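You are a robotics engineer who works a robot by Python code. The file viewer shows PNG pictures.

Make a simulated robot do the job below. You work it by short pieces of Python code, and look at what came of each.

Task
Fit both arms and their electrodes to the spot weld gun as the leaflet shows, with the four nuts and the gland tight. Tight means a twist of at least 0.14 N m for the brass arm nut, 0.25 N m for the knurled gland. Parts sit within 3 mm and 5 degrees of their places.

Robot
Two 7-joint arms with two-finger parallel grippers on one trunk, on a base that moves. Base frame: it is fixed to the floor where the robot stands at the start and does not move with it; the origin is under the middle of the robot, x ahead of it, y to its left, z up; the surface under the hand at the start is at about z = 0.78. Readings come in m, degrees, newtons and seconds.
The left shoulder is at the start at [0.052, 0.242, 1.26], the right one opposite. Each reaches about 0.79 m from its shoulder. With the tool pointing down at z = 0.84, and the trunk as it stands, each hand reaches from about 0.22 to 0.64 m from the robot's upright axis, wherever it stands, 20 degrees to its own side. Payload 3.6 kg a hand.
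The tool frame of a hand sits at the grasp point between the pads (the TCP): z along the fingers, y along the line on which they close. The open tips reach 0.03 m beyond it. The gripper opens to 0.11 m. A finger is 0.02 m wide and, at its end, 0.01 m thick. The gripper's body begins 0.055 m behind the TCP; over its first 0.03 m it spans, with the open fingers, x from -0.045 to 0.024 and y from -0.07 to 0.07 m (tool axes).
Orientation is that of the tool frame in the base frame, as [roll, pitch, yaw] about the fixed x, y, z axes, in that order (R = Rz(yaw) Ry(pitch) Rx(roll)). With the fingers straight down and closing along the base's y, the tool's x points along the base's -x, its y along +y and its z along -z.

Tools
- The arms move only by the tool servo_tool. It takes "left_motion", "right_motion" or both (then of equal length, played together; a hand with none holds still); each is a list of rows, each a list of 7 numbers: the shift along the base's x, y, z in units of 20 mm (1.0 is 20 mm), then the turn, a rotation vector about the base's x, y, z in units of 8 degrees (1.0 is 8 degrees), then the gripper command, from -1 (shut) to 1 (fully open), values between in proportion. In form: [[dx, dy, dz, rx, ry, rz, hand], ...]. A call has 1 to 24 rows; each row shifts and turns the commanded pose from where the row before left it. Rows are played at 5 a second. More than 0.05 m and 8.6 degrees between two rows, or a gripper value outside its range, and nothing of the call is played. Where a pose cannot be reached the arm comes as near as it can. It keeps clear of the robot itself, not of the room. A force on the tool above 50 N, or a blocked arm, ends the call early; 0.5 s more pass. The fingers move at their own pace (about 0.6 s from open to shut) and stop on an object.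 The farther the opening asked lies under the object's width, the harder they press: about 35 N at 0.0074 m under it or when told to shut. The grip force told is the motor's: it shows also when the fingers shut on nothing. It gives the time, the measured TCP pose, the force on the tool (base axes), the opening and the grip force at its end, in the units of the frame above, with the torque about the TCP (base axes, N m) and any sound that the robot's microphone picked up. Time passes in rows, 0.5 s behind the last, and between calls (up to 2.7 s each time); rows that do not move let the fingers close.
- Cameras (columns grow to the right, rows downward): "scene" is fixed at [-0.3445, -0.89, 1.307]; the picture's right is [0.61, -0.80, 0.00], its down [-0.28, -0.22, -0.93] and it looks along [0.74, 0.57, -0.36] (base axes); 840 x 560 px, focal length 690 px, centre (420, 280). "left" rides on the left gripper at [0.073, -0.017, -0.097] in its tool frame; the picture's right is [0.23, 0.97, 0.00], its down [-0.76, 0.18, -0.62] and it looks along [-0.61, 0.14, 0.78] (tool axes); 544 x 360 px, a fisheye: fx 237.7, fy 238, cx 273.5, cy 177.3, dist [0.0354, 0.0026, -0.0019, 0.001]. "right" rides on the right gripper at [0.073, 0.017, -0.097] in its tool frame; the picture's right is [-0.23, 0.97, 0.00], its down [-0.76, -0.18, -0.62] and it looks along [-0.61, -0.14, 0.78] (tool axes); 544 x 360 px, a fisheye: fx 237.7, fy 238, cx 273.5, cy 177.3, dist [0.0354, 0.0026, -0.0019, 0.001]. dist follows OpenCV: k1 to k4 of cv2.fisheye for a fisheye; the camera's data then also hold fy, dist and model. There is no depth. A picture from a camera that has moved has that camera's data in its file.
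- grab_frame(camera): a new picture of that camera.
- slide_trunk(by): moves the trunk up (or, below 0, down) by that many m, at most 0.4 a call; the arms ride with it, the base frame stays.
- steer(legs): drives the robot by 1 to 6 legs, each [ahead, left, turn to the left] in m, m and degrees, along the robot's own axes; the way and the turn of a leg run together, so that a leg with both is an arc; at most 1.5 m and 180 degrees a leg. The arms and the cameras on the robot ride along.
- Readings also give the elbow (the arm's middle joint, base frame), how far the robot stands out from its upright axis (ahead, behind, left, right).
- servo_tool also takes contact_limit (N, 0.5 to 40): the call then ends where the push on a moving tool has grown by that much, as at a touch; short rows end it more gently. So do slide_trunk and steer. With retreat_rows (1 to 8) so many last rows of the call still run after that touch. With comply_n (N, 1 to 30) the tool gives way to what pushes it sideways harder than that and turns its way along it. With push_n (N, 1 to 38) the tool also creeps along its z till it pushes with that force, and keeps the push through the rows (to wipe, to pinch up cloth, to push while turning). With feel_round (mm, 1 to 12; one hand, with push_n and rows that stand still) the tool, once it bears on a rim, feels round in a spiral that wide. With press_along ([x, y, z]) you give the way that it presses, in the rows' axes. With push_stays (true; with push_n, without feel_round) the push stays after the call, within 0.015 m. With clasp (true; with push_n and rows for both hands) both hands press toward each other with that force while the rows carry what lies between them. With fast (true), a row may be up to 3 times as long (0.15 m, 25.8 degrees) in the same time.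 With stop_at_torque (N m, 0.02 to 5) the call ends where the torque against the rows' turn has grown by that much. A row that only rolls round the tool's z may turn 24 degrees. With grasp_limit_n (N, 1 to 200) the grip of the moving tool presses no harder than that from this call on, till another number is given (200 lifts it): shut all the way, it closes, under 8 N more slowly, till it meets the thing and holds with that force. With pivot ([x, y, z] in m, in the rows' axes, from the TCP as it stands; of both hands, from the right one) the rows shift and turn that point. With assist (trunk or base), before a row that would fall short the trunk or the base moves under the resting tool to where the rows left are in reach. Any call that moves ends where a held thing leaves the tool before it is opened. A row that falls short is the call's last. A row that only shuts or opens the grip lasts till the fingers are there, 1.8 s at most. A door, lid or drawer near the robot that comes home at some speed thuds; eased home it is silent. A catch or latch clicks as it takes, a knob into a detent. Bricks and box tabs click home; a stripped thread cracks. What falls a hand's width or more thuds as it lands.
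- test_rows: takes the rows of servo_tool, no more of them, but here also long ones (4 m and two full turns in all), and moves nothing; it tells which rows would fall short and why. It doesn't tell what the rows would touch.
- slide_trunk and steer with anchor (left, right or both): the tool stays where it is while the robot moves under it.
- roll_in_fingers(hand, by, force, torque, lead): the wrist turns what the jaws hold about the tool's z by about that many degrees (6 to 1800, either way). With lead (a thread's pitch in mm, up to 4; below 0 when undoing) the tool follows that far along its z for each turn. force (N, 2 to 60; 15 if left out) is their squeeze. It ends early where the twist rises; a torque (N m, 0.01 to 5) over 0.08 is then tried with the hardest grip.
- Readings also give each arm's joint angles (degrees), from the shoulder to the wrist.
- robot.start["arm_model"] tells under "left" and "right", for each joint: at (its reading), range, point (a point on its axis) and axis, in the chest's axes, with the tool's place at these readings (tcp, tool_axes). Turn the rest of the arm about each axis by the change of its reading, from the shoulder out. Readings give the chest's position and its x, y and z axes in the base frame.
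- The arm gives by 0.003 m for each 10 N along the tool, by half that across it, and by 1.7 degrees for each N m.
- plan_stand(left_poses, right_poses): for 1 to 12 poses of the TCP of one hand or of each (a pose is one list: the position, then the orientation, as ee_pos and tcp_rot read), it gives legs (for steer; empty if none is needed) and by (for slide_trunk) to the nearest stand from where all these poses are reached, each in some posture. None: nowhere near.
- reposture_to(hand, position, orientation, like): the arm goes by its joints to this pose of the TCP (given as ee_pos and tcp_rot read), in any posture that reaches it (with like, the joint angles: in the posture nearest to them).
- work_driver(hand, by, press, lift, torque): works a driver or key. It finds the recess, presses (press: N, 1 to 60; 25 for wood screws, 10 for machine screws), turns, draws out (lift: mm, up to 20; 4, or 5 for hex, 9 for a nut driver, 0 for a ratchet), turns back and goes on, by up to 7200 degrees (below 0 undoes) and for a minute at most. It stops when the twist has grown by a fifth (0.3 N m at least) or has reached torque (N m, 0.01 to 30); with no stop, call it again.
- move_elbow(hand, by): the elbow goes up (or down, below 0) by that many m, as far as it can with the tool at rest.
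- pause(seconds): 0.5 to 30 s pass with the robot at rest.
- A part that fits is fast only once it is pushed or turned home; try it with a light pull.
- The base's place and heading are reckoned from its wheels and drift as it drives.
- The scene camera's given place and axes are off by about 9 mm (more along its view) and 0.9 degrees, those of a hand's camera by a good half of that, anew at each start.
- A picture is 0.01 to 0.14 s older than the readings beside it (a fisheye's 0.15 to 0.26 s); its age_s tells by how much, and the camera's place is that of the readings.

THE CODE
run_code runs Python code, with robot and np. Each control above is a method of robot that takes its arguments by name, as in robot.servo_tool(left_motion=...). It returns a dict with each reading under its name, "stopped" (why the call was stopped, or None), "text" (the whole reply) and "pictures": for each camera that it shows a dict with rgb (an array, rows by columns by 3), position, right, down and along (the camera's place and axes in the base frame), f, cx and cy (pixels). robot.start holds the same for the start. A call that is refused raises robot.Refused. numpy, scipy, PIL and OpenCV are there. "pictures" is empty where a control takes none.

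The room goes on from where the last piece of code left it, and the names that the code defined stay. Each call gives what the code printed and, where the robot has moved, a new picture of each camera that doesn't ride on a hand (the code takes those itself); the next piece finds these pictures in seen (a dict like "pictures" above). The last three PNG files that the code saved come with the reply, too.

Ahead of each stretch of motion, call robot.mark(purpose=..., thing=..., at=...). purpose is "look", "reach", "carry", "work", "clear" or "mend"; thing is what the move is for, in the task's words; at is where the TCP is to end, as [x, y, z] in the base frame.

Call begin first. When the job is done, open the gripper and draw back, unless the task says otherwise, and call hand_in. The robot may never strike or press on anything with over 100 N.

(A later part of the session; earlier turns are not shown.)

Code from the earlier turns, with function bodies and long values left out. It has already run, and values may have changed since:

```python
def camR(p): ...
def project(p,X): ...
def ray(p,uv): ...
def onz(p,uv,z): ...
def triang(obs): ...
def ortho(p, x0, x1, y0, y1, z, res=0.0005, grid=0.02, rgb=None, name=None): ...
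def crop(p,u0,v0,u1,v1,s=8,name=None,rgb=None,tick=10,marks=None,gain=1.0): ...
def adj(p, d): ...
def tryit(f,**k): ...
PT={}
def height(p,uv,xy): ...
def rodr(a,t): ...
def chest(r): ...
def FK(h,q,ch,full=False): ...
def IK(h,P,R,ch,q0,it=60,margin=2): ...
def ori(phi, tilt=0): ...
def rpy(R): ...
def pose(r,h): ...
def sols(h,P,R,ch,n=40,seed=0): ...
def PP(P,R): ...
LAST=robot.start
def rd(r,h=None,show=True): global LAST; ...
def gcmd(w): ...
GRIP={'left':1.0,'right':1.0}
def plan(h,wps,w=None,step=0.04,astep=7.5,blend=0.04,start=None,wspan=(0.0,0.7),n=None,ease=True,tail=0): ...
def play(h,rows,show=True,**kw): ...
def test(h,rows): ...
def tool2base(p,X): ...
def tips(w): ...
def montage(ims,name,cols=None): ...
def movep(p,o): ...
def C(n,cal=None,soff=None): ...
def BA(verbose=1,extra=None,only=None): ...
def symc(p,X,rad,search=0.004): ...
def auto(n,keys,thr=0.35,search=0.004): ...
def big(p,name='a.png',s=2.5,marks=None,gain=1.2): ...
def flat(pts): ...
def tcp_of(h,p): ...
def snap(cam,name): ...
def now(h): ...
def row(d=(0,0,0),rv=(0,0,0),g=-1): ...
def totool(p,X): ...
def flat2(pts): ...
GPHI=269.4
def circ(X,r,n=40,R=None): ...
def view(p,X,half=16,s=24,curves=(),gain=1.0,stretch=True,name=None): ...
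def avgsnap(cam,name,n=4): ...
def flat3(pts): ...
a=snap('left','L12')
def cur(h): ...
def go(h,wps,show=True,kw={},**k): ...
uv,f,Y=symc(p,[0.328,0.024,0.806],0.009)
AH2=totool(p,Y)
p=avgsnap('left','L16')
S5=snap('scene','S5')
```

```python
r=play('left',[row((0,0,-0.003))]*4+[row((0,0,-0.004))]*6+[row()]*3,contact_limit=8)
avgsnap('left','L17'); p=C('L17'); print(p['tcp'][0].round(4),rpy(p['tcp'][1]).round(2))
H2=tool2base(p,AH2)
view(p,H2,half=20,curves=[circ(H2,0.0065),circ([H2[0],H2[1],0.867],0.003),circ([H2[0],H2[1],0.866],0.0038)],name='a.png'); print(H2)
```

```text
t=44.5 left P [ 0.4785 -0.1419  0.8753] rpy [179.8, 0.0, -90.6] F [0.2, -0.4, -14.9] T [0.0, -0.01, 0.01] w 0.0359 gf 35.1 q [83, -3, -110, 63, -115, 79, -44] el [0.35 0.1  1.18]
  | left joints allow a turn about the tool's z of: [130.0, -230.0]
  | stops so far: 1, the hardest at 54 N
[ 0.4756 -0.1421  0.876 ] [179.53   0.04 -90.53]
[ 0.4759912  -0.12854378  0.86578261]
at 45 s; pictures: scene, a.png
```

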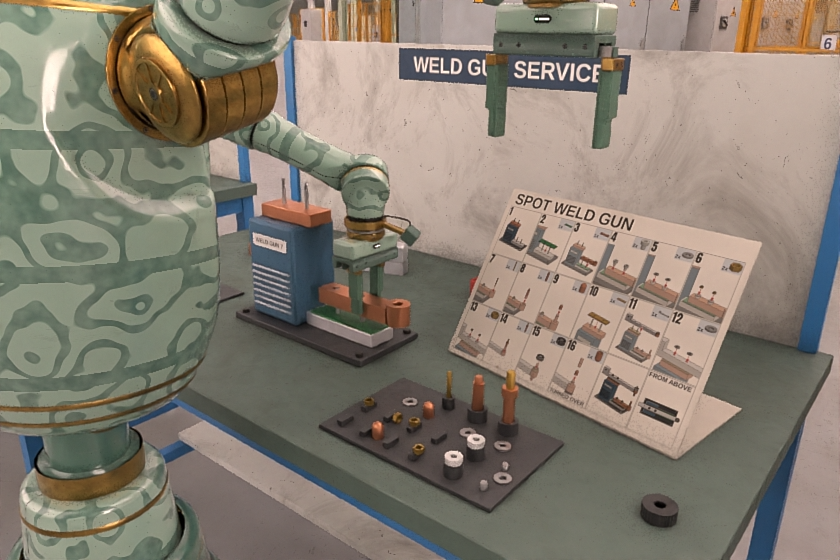

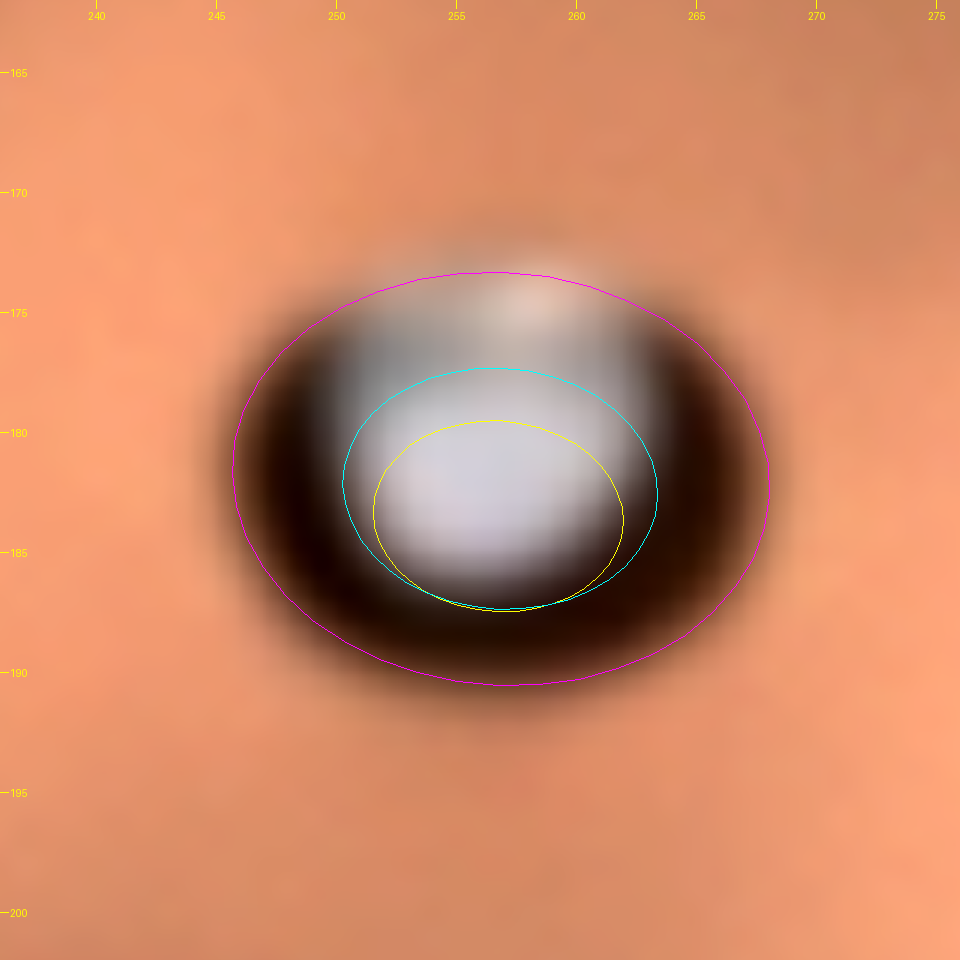

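```python
r=play('left',[row((0,0,-0.004))]*4+[row((0,0,-0.002))]+[row()]*3,contact_limit=8)
avgsnap('left','L18'); p=C('L18'); print(p['tcp'][0].round(4),rpy(p['tcp'][1]).round(2))
H2=tool2base(p,AH2)
view(p,H2+[0,0,0.008],half=30,s=16,curves=[circ(H2,0.0065),circ(H2,0.004),circ(H2+[0,0,0.0187],0.003)],name='a.png'); print(H2)
S6=snap('scene','S6'); crop(S6,300,270,420,350,12,'b.png')
```

```text
t=46.3 left P [ 0.4779 -0.1401  0.8581] rpy [179.8, 0.0, -90.6] F [-0.1, -0.3, -16.2] T [0.0, 0.0, -0.01] w 0.0359 gf 35.0 q [80, -4, -111, 60, -116, 78, -45] el [0.35 0.09 1.17]
  | left joints allow a turn about the tool's z of: [130.0, -230.0]
  | stops so far: 1, the hardest at 54 N
[ 0.4765 -0.1417  0.8571] [179.81  -0.03 -90.46]
[ 0.47690882 -0.1282043   0.84688732]
at 46 s; pictures: scene, a.png, b.png
```

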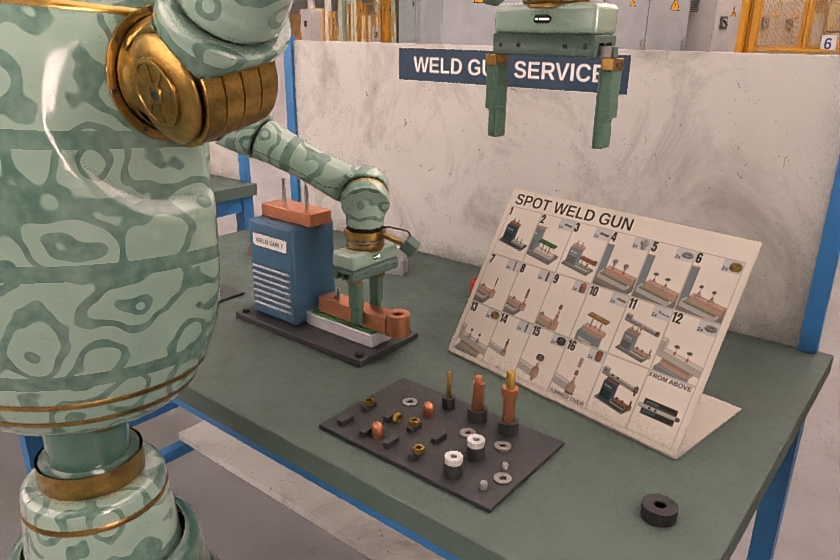

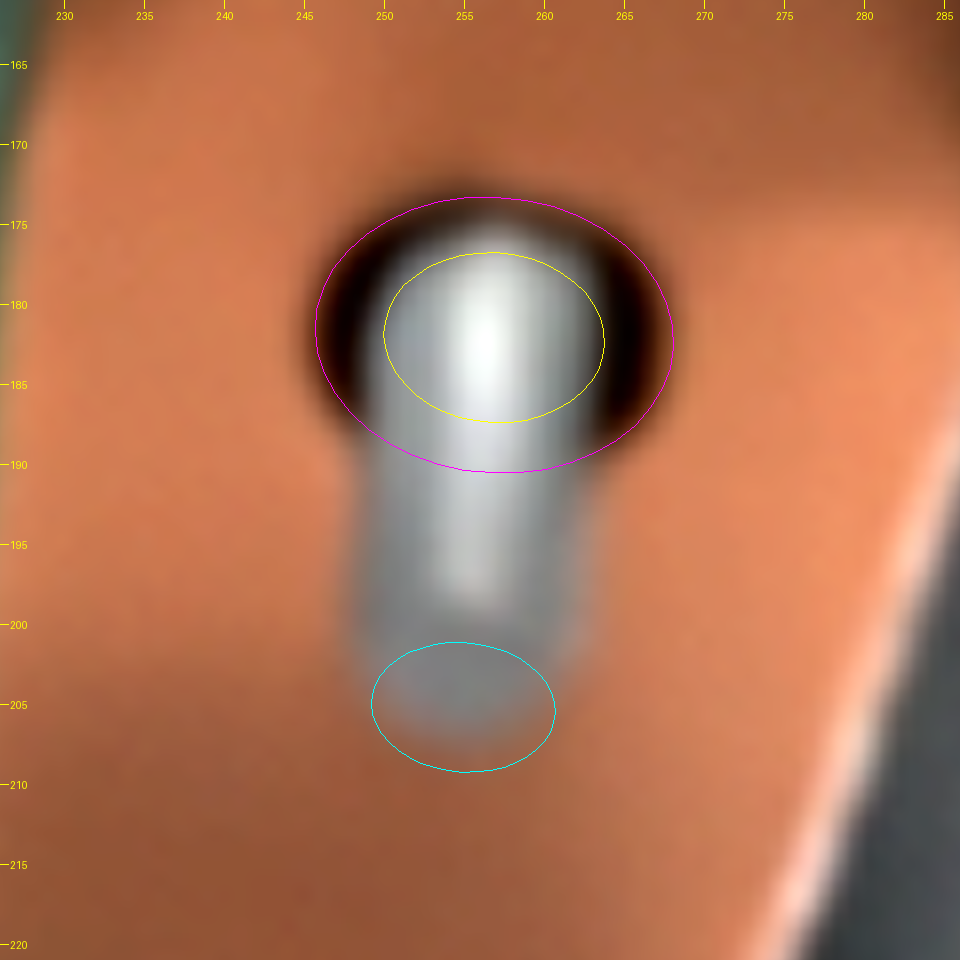

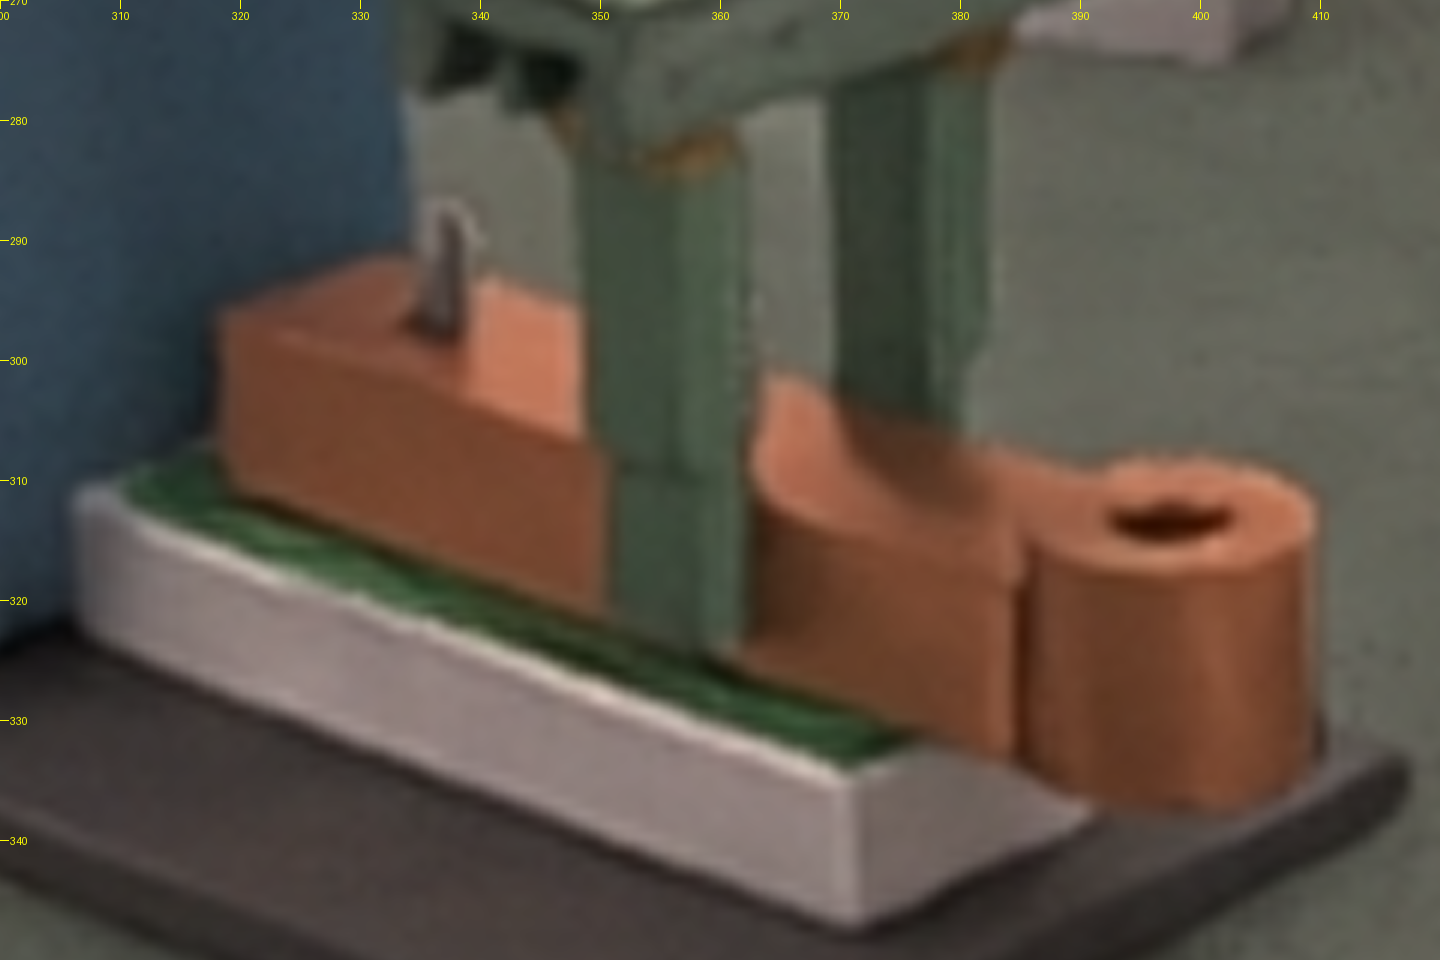

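```python
r=play('left',[row((0.0002,-0.0015,0))]+[row((0,0,-0.0015))]*6,contact_limit=12)
avgsnap('left','L19'); p=C('L19'); print(p['tcp'][0].round(4),rpy(p['tcp'][1]).round(2))
H2=tool2base(p,AH2)
view(p,H2+[0,0,0.008],half=30,s=16,curves=[circ(H2,0.0065),circ(H2,0.004),circ(H2+[0,0,0.022],0.003)],name='a.png'); print(H2)
```

```text
STOPPED: stopped in row 7 (left hand): the force on the tool changed by as much as was asked; the commanded pose now lies on the row's line, as far along as the tool got
t=48.2 left P [ 0.4772 -0.1441  0.8567] rpy [179.9, 0.2, -90.6] F [-0.9, 0.6, -12.1] T [0.07, -0.02, -0.02] w 0.0359 gf 34.9 q [80, -5, -111, 59, -115, 78, -45] el [0.35 0.09 1.17]
  | left joints allow a turn about the tool's z of: [130.0, -230.0]
  | stops so far: 1, the hardest at 54 N
  | stopped in row 7 (left hand): the force on the tool changed by as much as was asked; the commanded pose now lies on the row's line, as far along as the tool got
[ 0.4759 -0.1448  0.8564] [179.83   0.14 -90.55]
[ 0.4763878  -0.13125475  0.84624324]
at 48 s; pictures: scene, a.png
```

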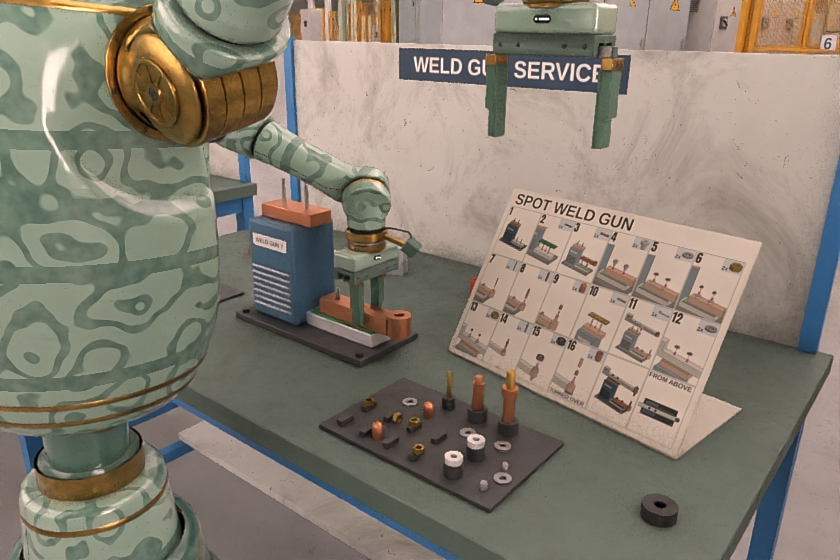

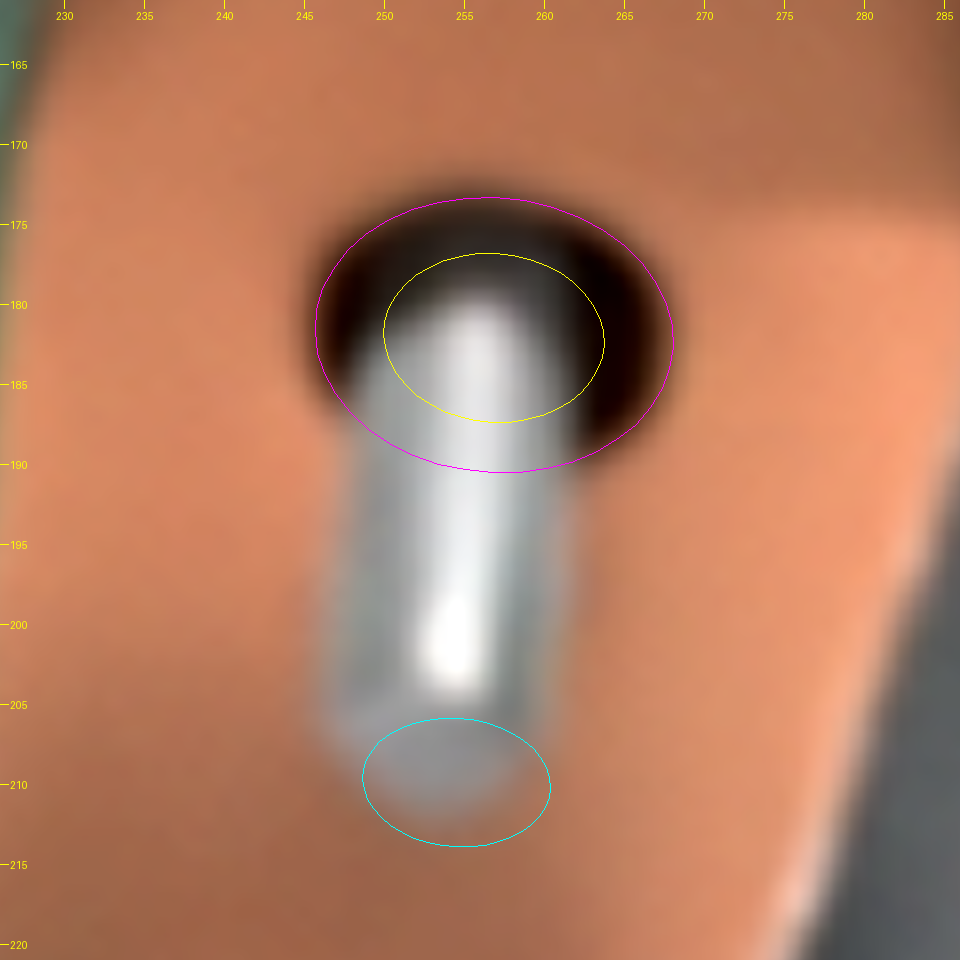

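```python
print(LAST['chest position'],LAST['chest axes'][2])
for i in range(3):
    r=robot.pause(seconds=0.5); rd(r,show=False); print(r['time_s'],r['chest position'],r['chest axes'][2],r['left_ee_pos'],r['right_ee_pos'],r['left_force'],now('left')[0].round(4))
avgsnap('left','L19'); p=C('L19')
H2=tool2base(p,AH2)
view(p,H2+[0,0,0.008],half=30,s=16,curves=[circ(H2,0.0065),circ(H2,0.004),circ(H2+[0,0,0.020],0.003)],name='a.png'); print(H2)
```

```text
[0.0331, -0.1037, 1.2588] [0.0916, -0.0005, 0.9958]
48.7 [0.0334, -0.1038, 1.2589] [0.0919, -0.0005, 0.9958] [0.4767, -0.1441, 0.8567] [0.3165, -0.5488, 1.2224] [0.7, 0.0, -13.5] [ 0.4751 -0.144   0.8567]
49.2 [0.0334, -0.1038, 1.2589] [0.0919, -0.0005, 0.9958] [0.4767, -0.1441, 0.8567] [0.3165, -0.5488, 1.2224] [0.4, -1.3, -13.5] [ 0.4751 -0.1439  0.8567]
49.7 [0.0334, -0.1038, 1.2589] [0.0918, -0.0005, 0.9958] [0.4767, -0.1441, 0.8567] [0.3165, -0.5489, 1.2224] [0.7, -0.3, -13.5] [ 0.4751 -0.1439  0.8567]
[ 0.47558221 -0.13035221  0.8465309 ]
at 50 s; pictures: scene, a.png
```

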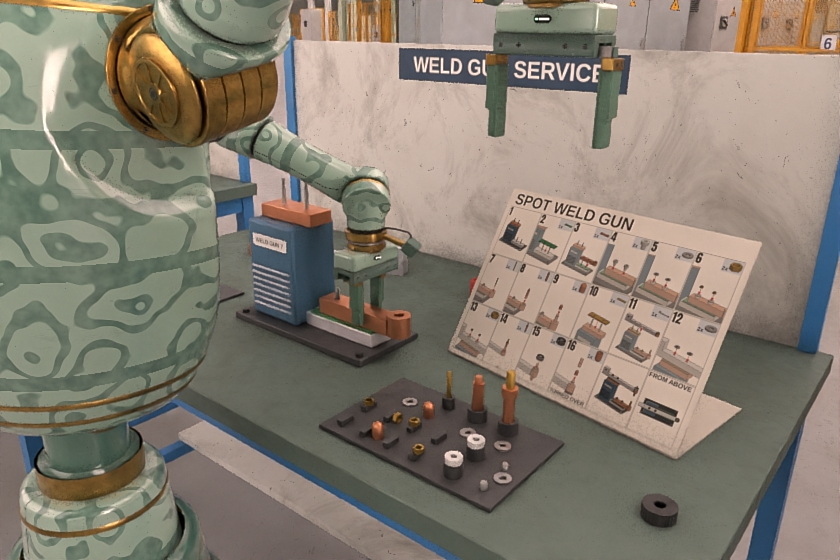

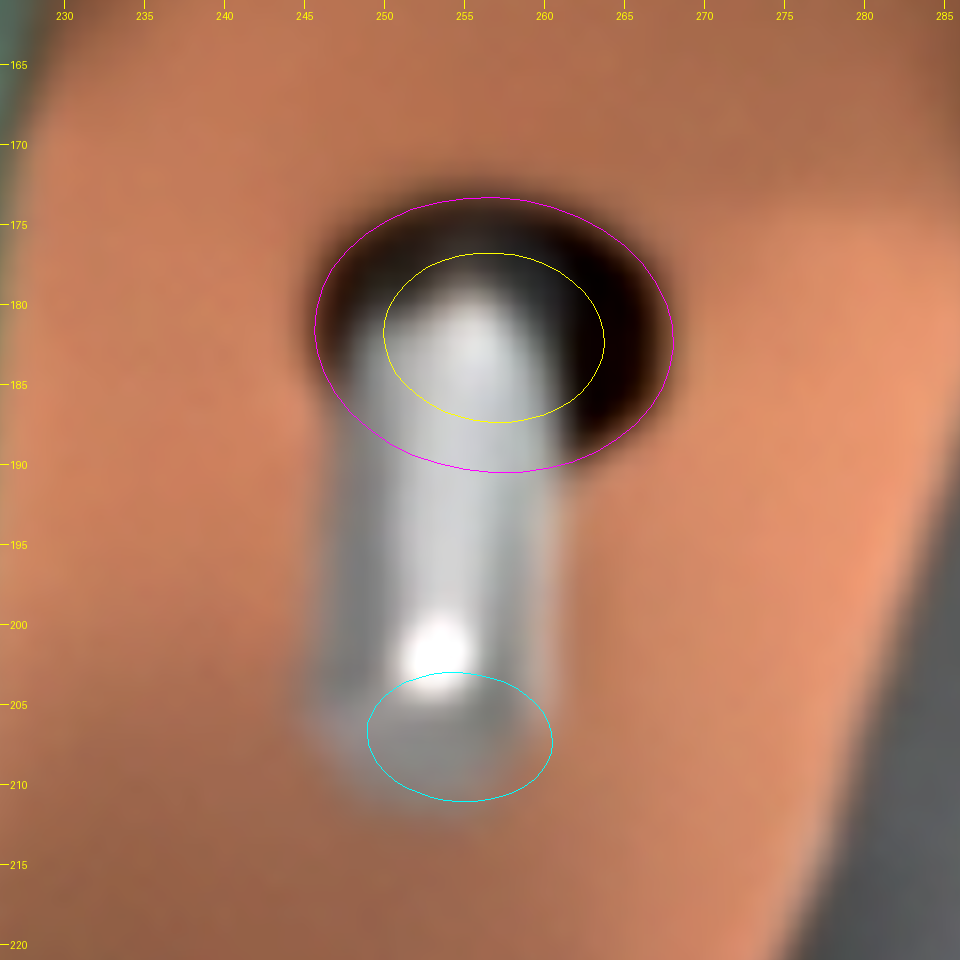

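```python
r=play('left',[row((0.0012,0.0005,-0.0005)),row(),row(),row()])
avgsnap('left','L19'); p=C('L19'); print(p['tcp'][0].round(4),rpy(p['tcp'][1]).round(2))
H2=tool2base(p,AH2)
a=view(p,H2+[0,0,0.008],half=30,s=16,curves=[circ(H2,0.0065),circ(H2,0.004),circ(H2+[0,0,0.0203],0.003)]); print(H2)
S6=avgsnap('scene','S6'); b=crop(S6,320,280,356,310,26,tick=5)
montage([a,b],'a.png')
```

```text
t=50.6 left P [ 0.4778 -0.1434  0.856 ] rpy [179.9, 0.2, -90.5] F [0.0, -0.7, -14.0] T [0.03, -0.01, 0.01] w 0.0359 gf 35.1 q [80, -5, -111, 59, -115, 78, -45] el [0.35 0.09 1.17]
  | left joints allow a turn about the tool's z of: [130.0, -230.0]
  | stops so far: 1, the hardest at 54 N
[ 0.4758 -0.1431  0.8557] [179.89   0.12 -90.64]
[ 0.47635153 -0.1295595   0.84549936]
at 51 s; pictures: scene, a.png
```

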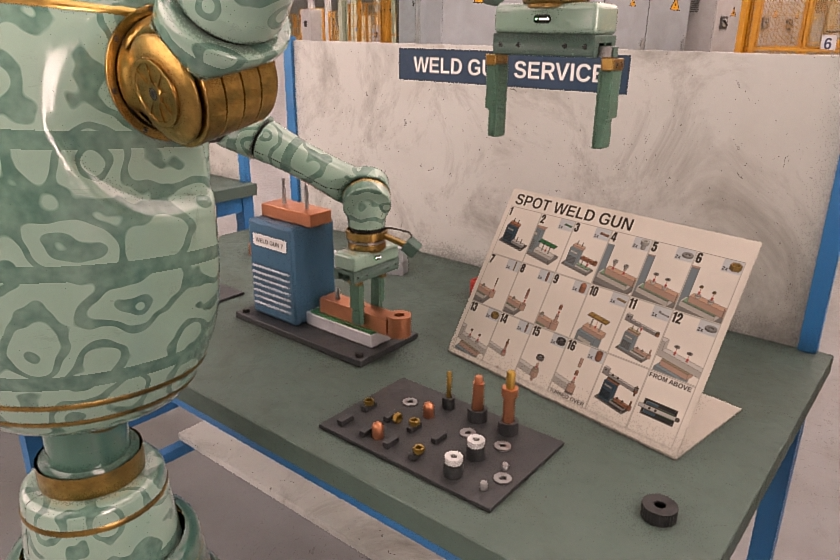

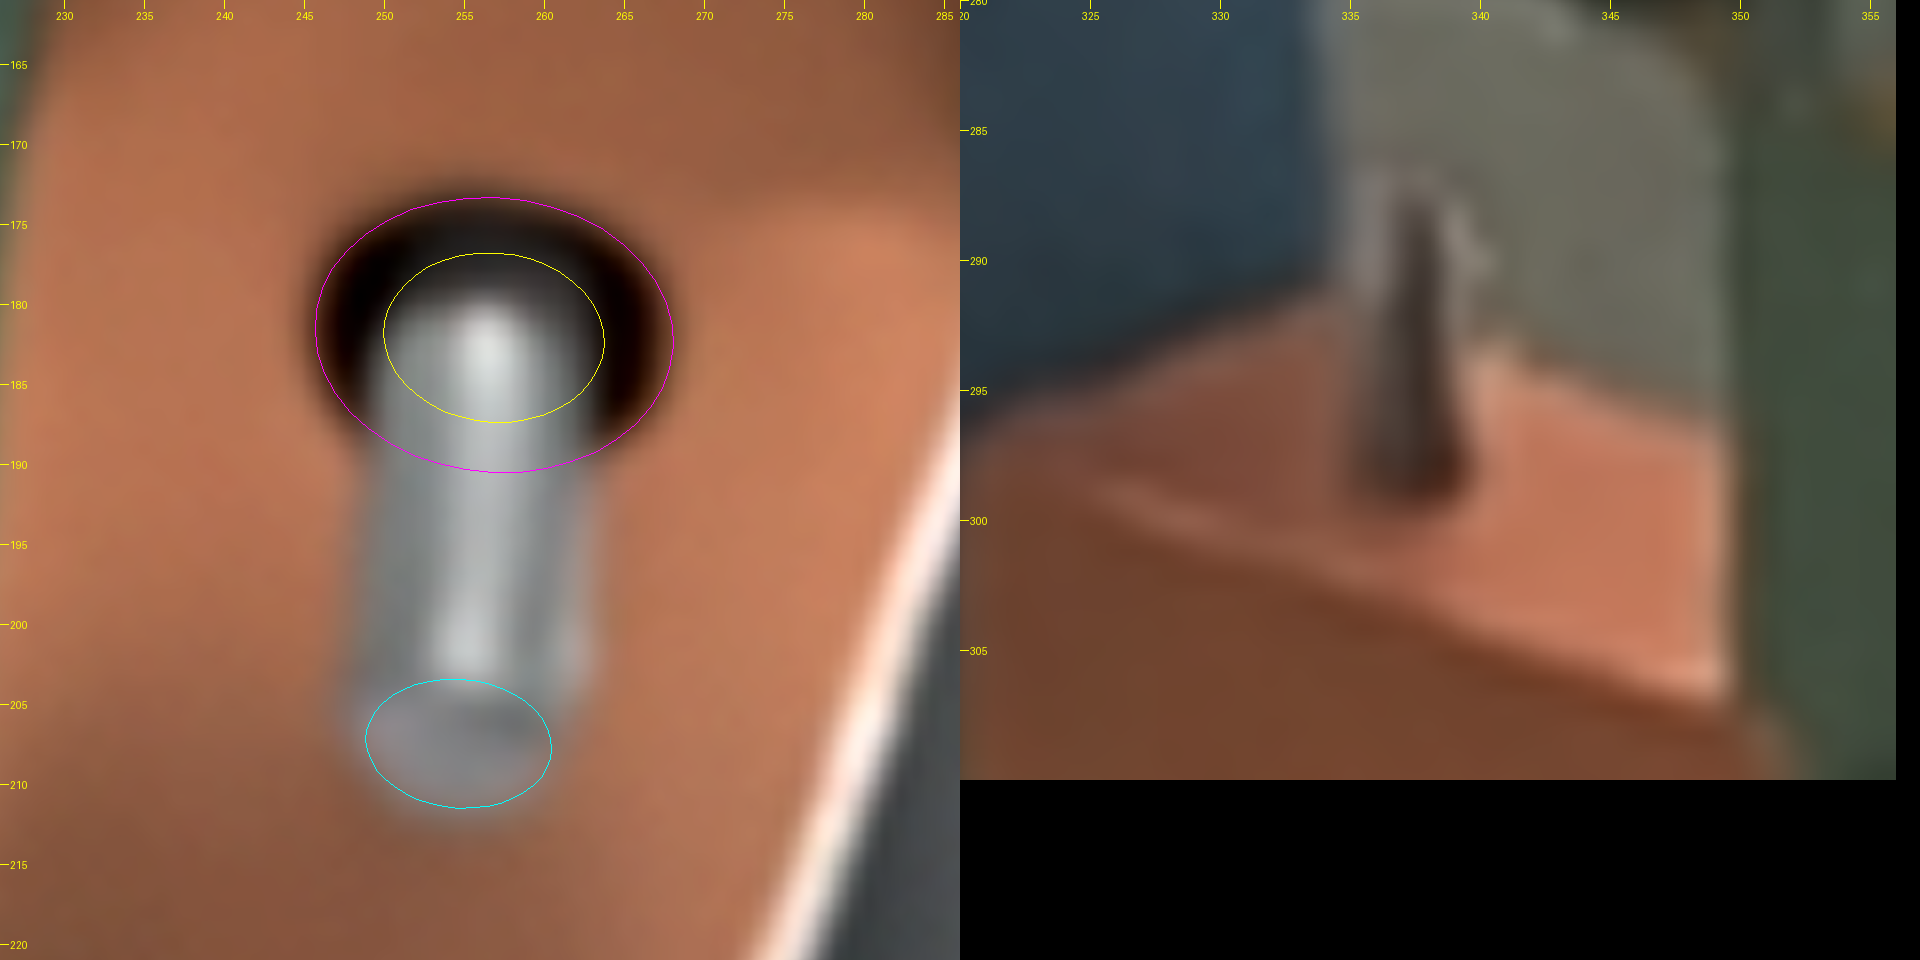

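```python
r=play('left',[row((0,0,-0.001)),row((0,0,-0.001)),row()],show=False); print(r['left_force'])
robot.mark(purpose='clear',thing='copper lower arm',at=[0.478,-0.14,0.925])
r=play('left',[row(g=gcmd(0.036)),row(g=gcmd(0.05)),row(g=gcmd(0.055)),row((0,0,0.008),g=gcmd(0.055)),row((0,0,0.02),g=gcmd(0.055)),row((0,0.002,0.025),g=gcmd(0.055)),row((0,0.002,0.015),g=gcmd(0.055)),row(g=gcmd(0.055))])
avgsnap('left','L20'); p=C('L20'); print(p['tcp'][0].round(4),rpy(p['tcp'][1]).round(2))
ortho(p,0.44,0.52,-0.24,-0.03,0.845,res=0.00015,grid=0.01,name='a.png'); big(p,'b.png')
```

```text
[-0.1, -2.0, -8.8]
t=54.6 left P [ 0.4787 -0.1381  0.9224] rpy [179.9, 0.1, -90.5] F [-0.4, -0.3, 1.0] T [0.0, 0.02, -0.02] w 0.0553 gf 0.0 q [88, -1, -109, 69, -113, 83, -44] el [0.36 0.11 1.21]
  | left joints allow a turn about the tool's z of: [130.0, -230.0]
  | stops so far: 1, the hardest at 54 N
[ 0.4769 -0.1385  0.9211] [179.72   0.04 -90.4 ]
at 55 s; pictures: scene, a.png, b.png
```

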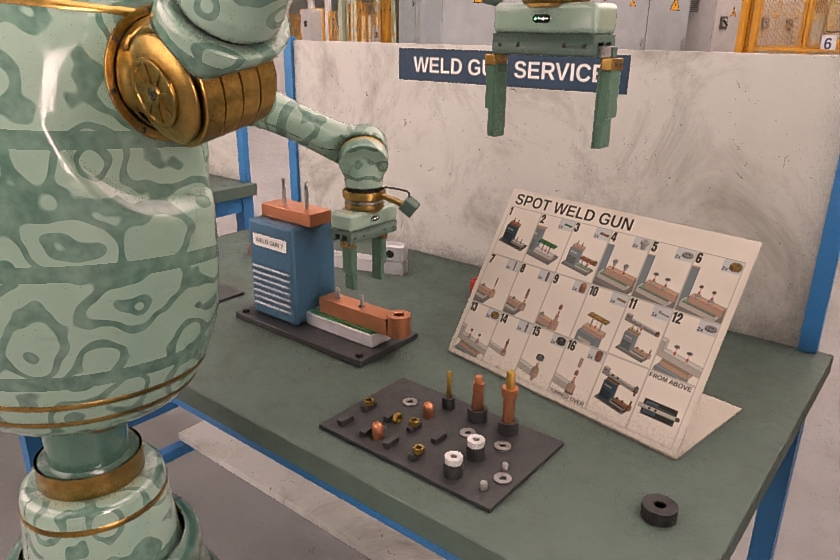

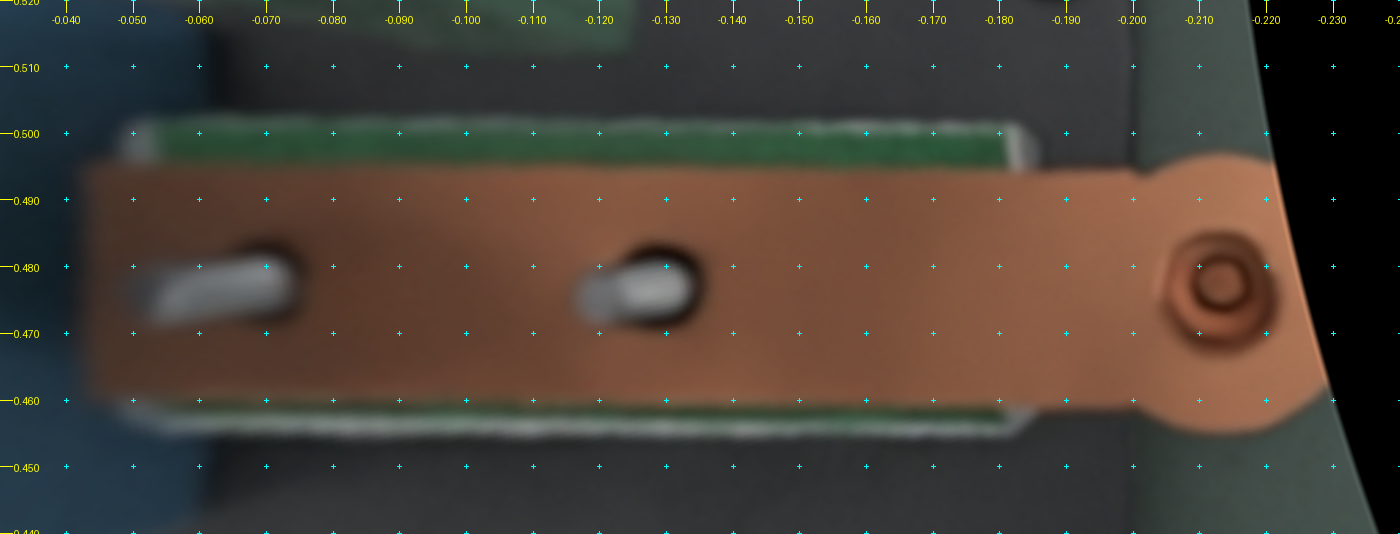

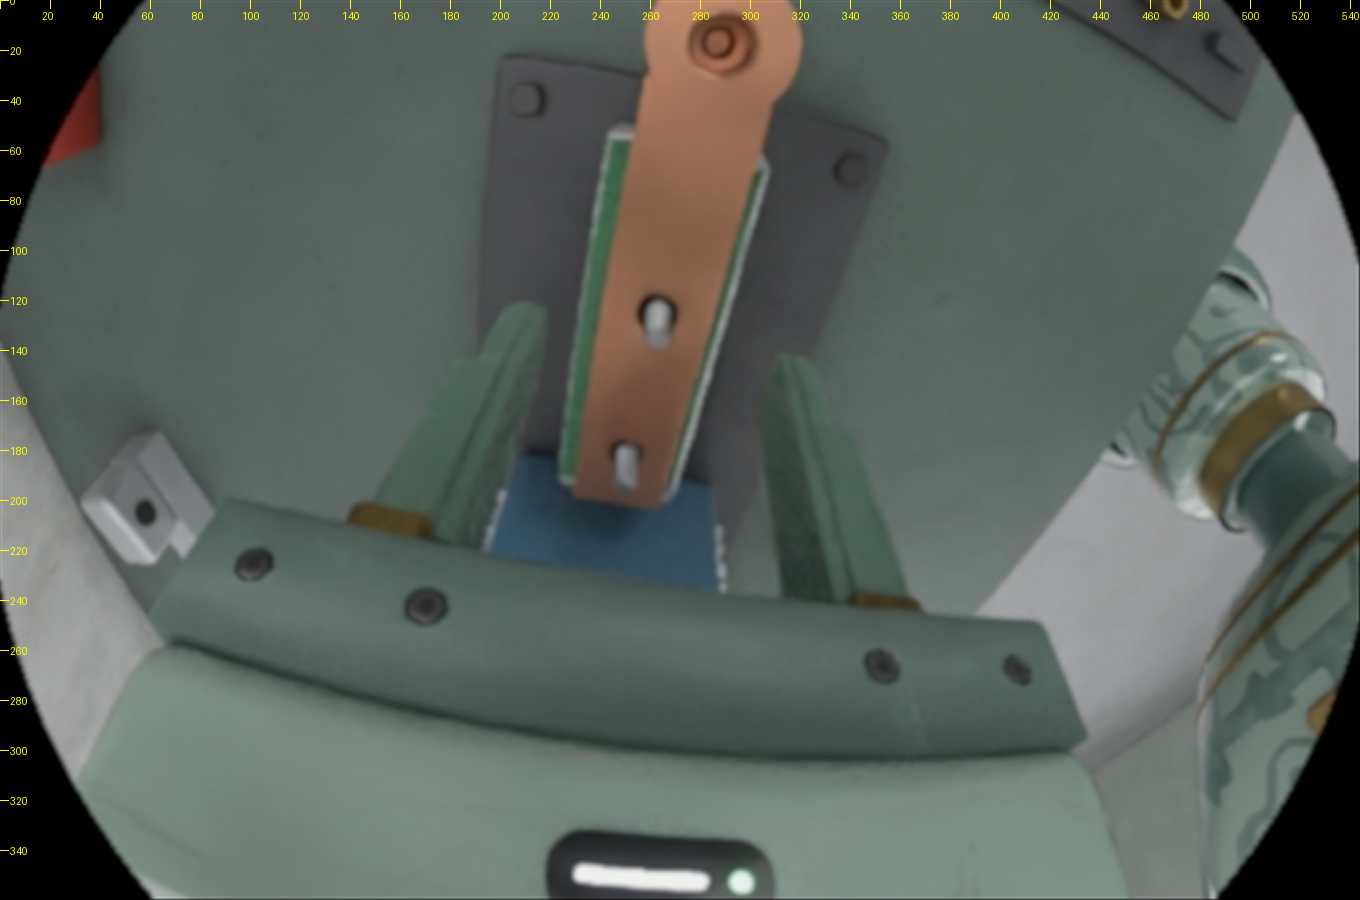

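```python
def rd(r,h=None,show=True):
    global LAST
    LAST=r
    if show:
        for hh in ([h] if h else ['left','right']):
            P,R=pose(r,hh)
            print(f"t={r['time_s']} {hh} P",P.round(4),'rpy',r[hh+'_tcp_rot'],'F',r[hh+'_force'],'T',r[hh+'_wrist_torque'],'w',r[hh+'_grip_width'],'gf',r[hh+'_gripper_force'],'q',np.round(r[hh+'_joint angles']).astype(int).tolist(),'el',np.round(r[hh+'_elbow'],2))
        for l in r['text'].split('\n'):
            k=l.split(':')[0]
            if not (k.startswith('left_') or k.startswith('right_') or k in('time_s','trunk travel left (down, up)','robot x, y, heading','stands out','chest position','chest axes','stops so far')): print('  |',l[:260])
    return r
def both(lr,rr,**kw):
    for i in range(0,len(lr),24):
        r=robot.servo_tool(left_motion=lr[i:i+24],right_motion=rr[i:i+24],**kw); GRIP['left']=lr[i:i+24][-1][6]; GRIP['right']=rr[i:i+24][-1][6]
        rd(r,None,i+24>=len(lr) or bool(r['stopped']))
        if r['stopped']: break
    return r
lw=[([0.33,-0.125,0.95],None),([0.31,0.10,0.98],ori(290)),([0.39,0.345,0.97],ori(359))]
rw=[([0.30,-0.51,0.93],ori(270,12))]
lr=plan('left',lw,start=cur('left'),w=0.066,blend=0.1,step=0.045); n=len(lr); print(n)
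rr=plan('right',rw,start=cur('right'),w=0.045,n=n)
test('left',lr)
test('right',plan('right',rw+[([0.31,-0.485,0.83],None),([0.31,-0.485,0.93],None),([0.478,-0.075,0.90],None),([0.478,-0.075,0.875],None)],start=cur('right')))
```

```text
20
TEST 20 every row is in reach
TEST 15 right hand would fall short: row 13, 14, 15 (row 13: the arm would meet the other arm; short by 0.012 m and 0.0 degrees; the last pose is in reach with the trunk moved by -0.25 m; with assist the robot looks for a place from which the rows are in reach)
at 55 s; pictures: scene
```

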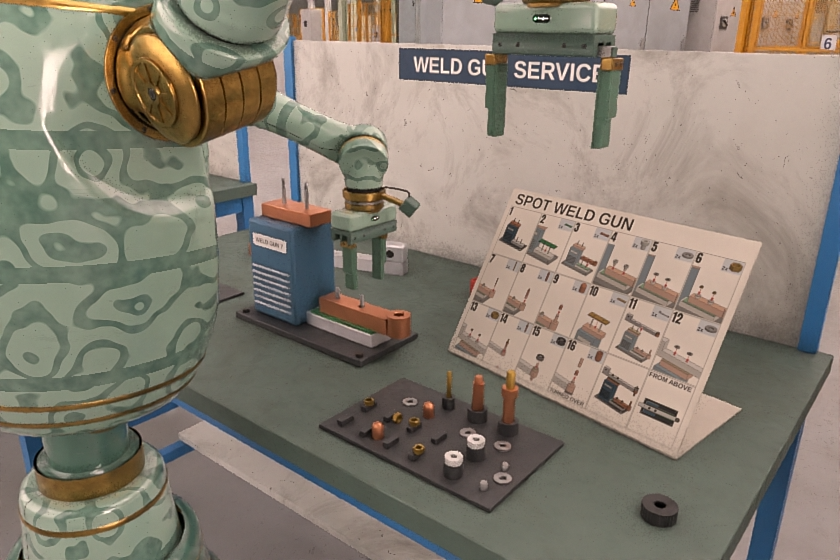

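```python
robot.mark(purpose='reach',thing='first white insulating bush',at=[0.31,-0.49,0.83])
r=both(lr,rr)
rd(robot.pause(seconds=0.5),show=False)
p=avgsnap('right','R2'); big(p,marks=project(C('R2'),np.array(list(PT.values()))))
p=avgsnap('left','L21'); big(p,'b.png',s=2)
```

```text
t=59.2 left P [0.3885 0.3439 0.9686] rpy [-179.8, -0.2, -1.2] F [-0.5, 0.5, -0.4] T [-0.02, 0.03, -0.01] w 0.0654 gf 0.0 q [99, 81, -112, 107, -120, 85, 1] el [0.13 0.44 1.25]
t=59.2 right P [ 0.2992 -0.5099  0.9305] rpy [179.9, 12.1, -89.9] F [-1.0, -0.1, 0.2] T [0.01, -0.01, 0.02] w 0.0449 gf 0.1 q [25, 93, -51, 120, 106, -66, -47] el [ 0.07 -0.66  1.26]
  | left joints allow a turn about the tool's z of: [170.0, -170.0]
  | right joints allow a turn about the tool's z of: [220.0, -120.0]
at 60 s; pictures: scene, a.png, b.png
```

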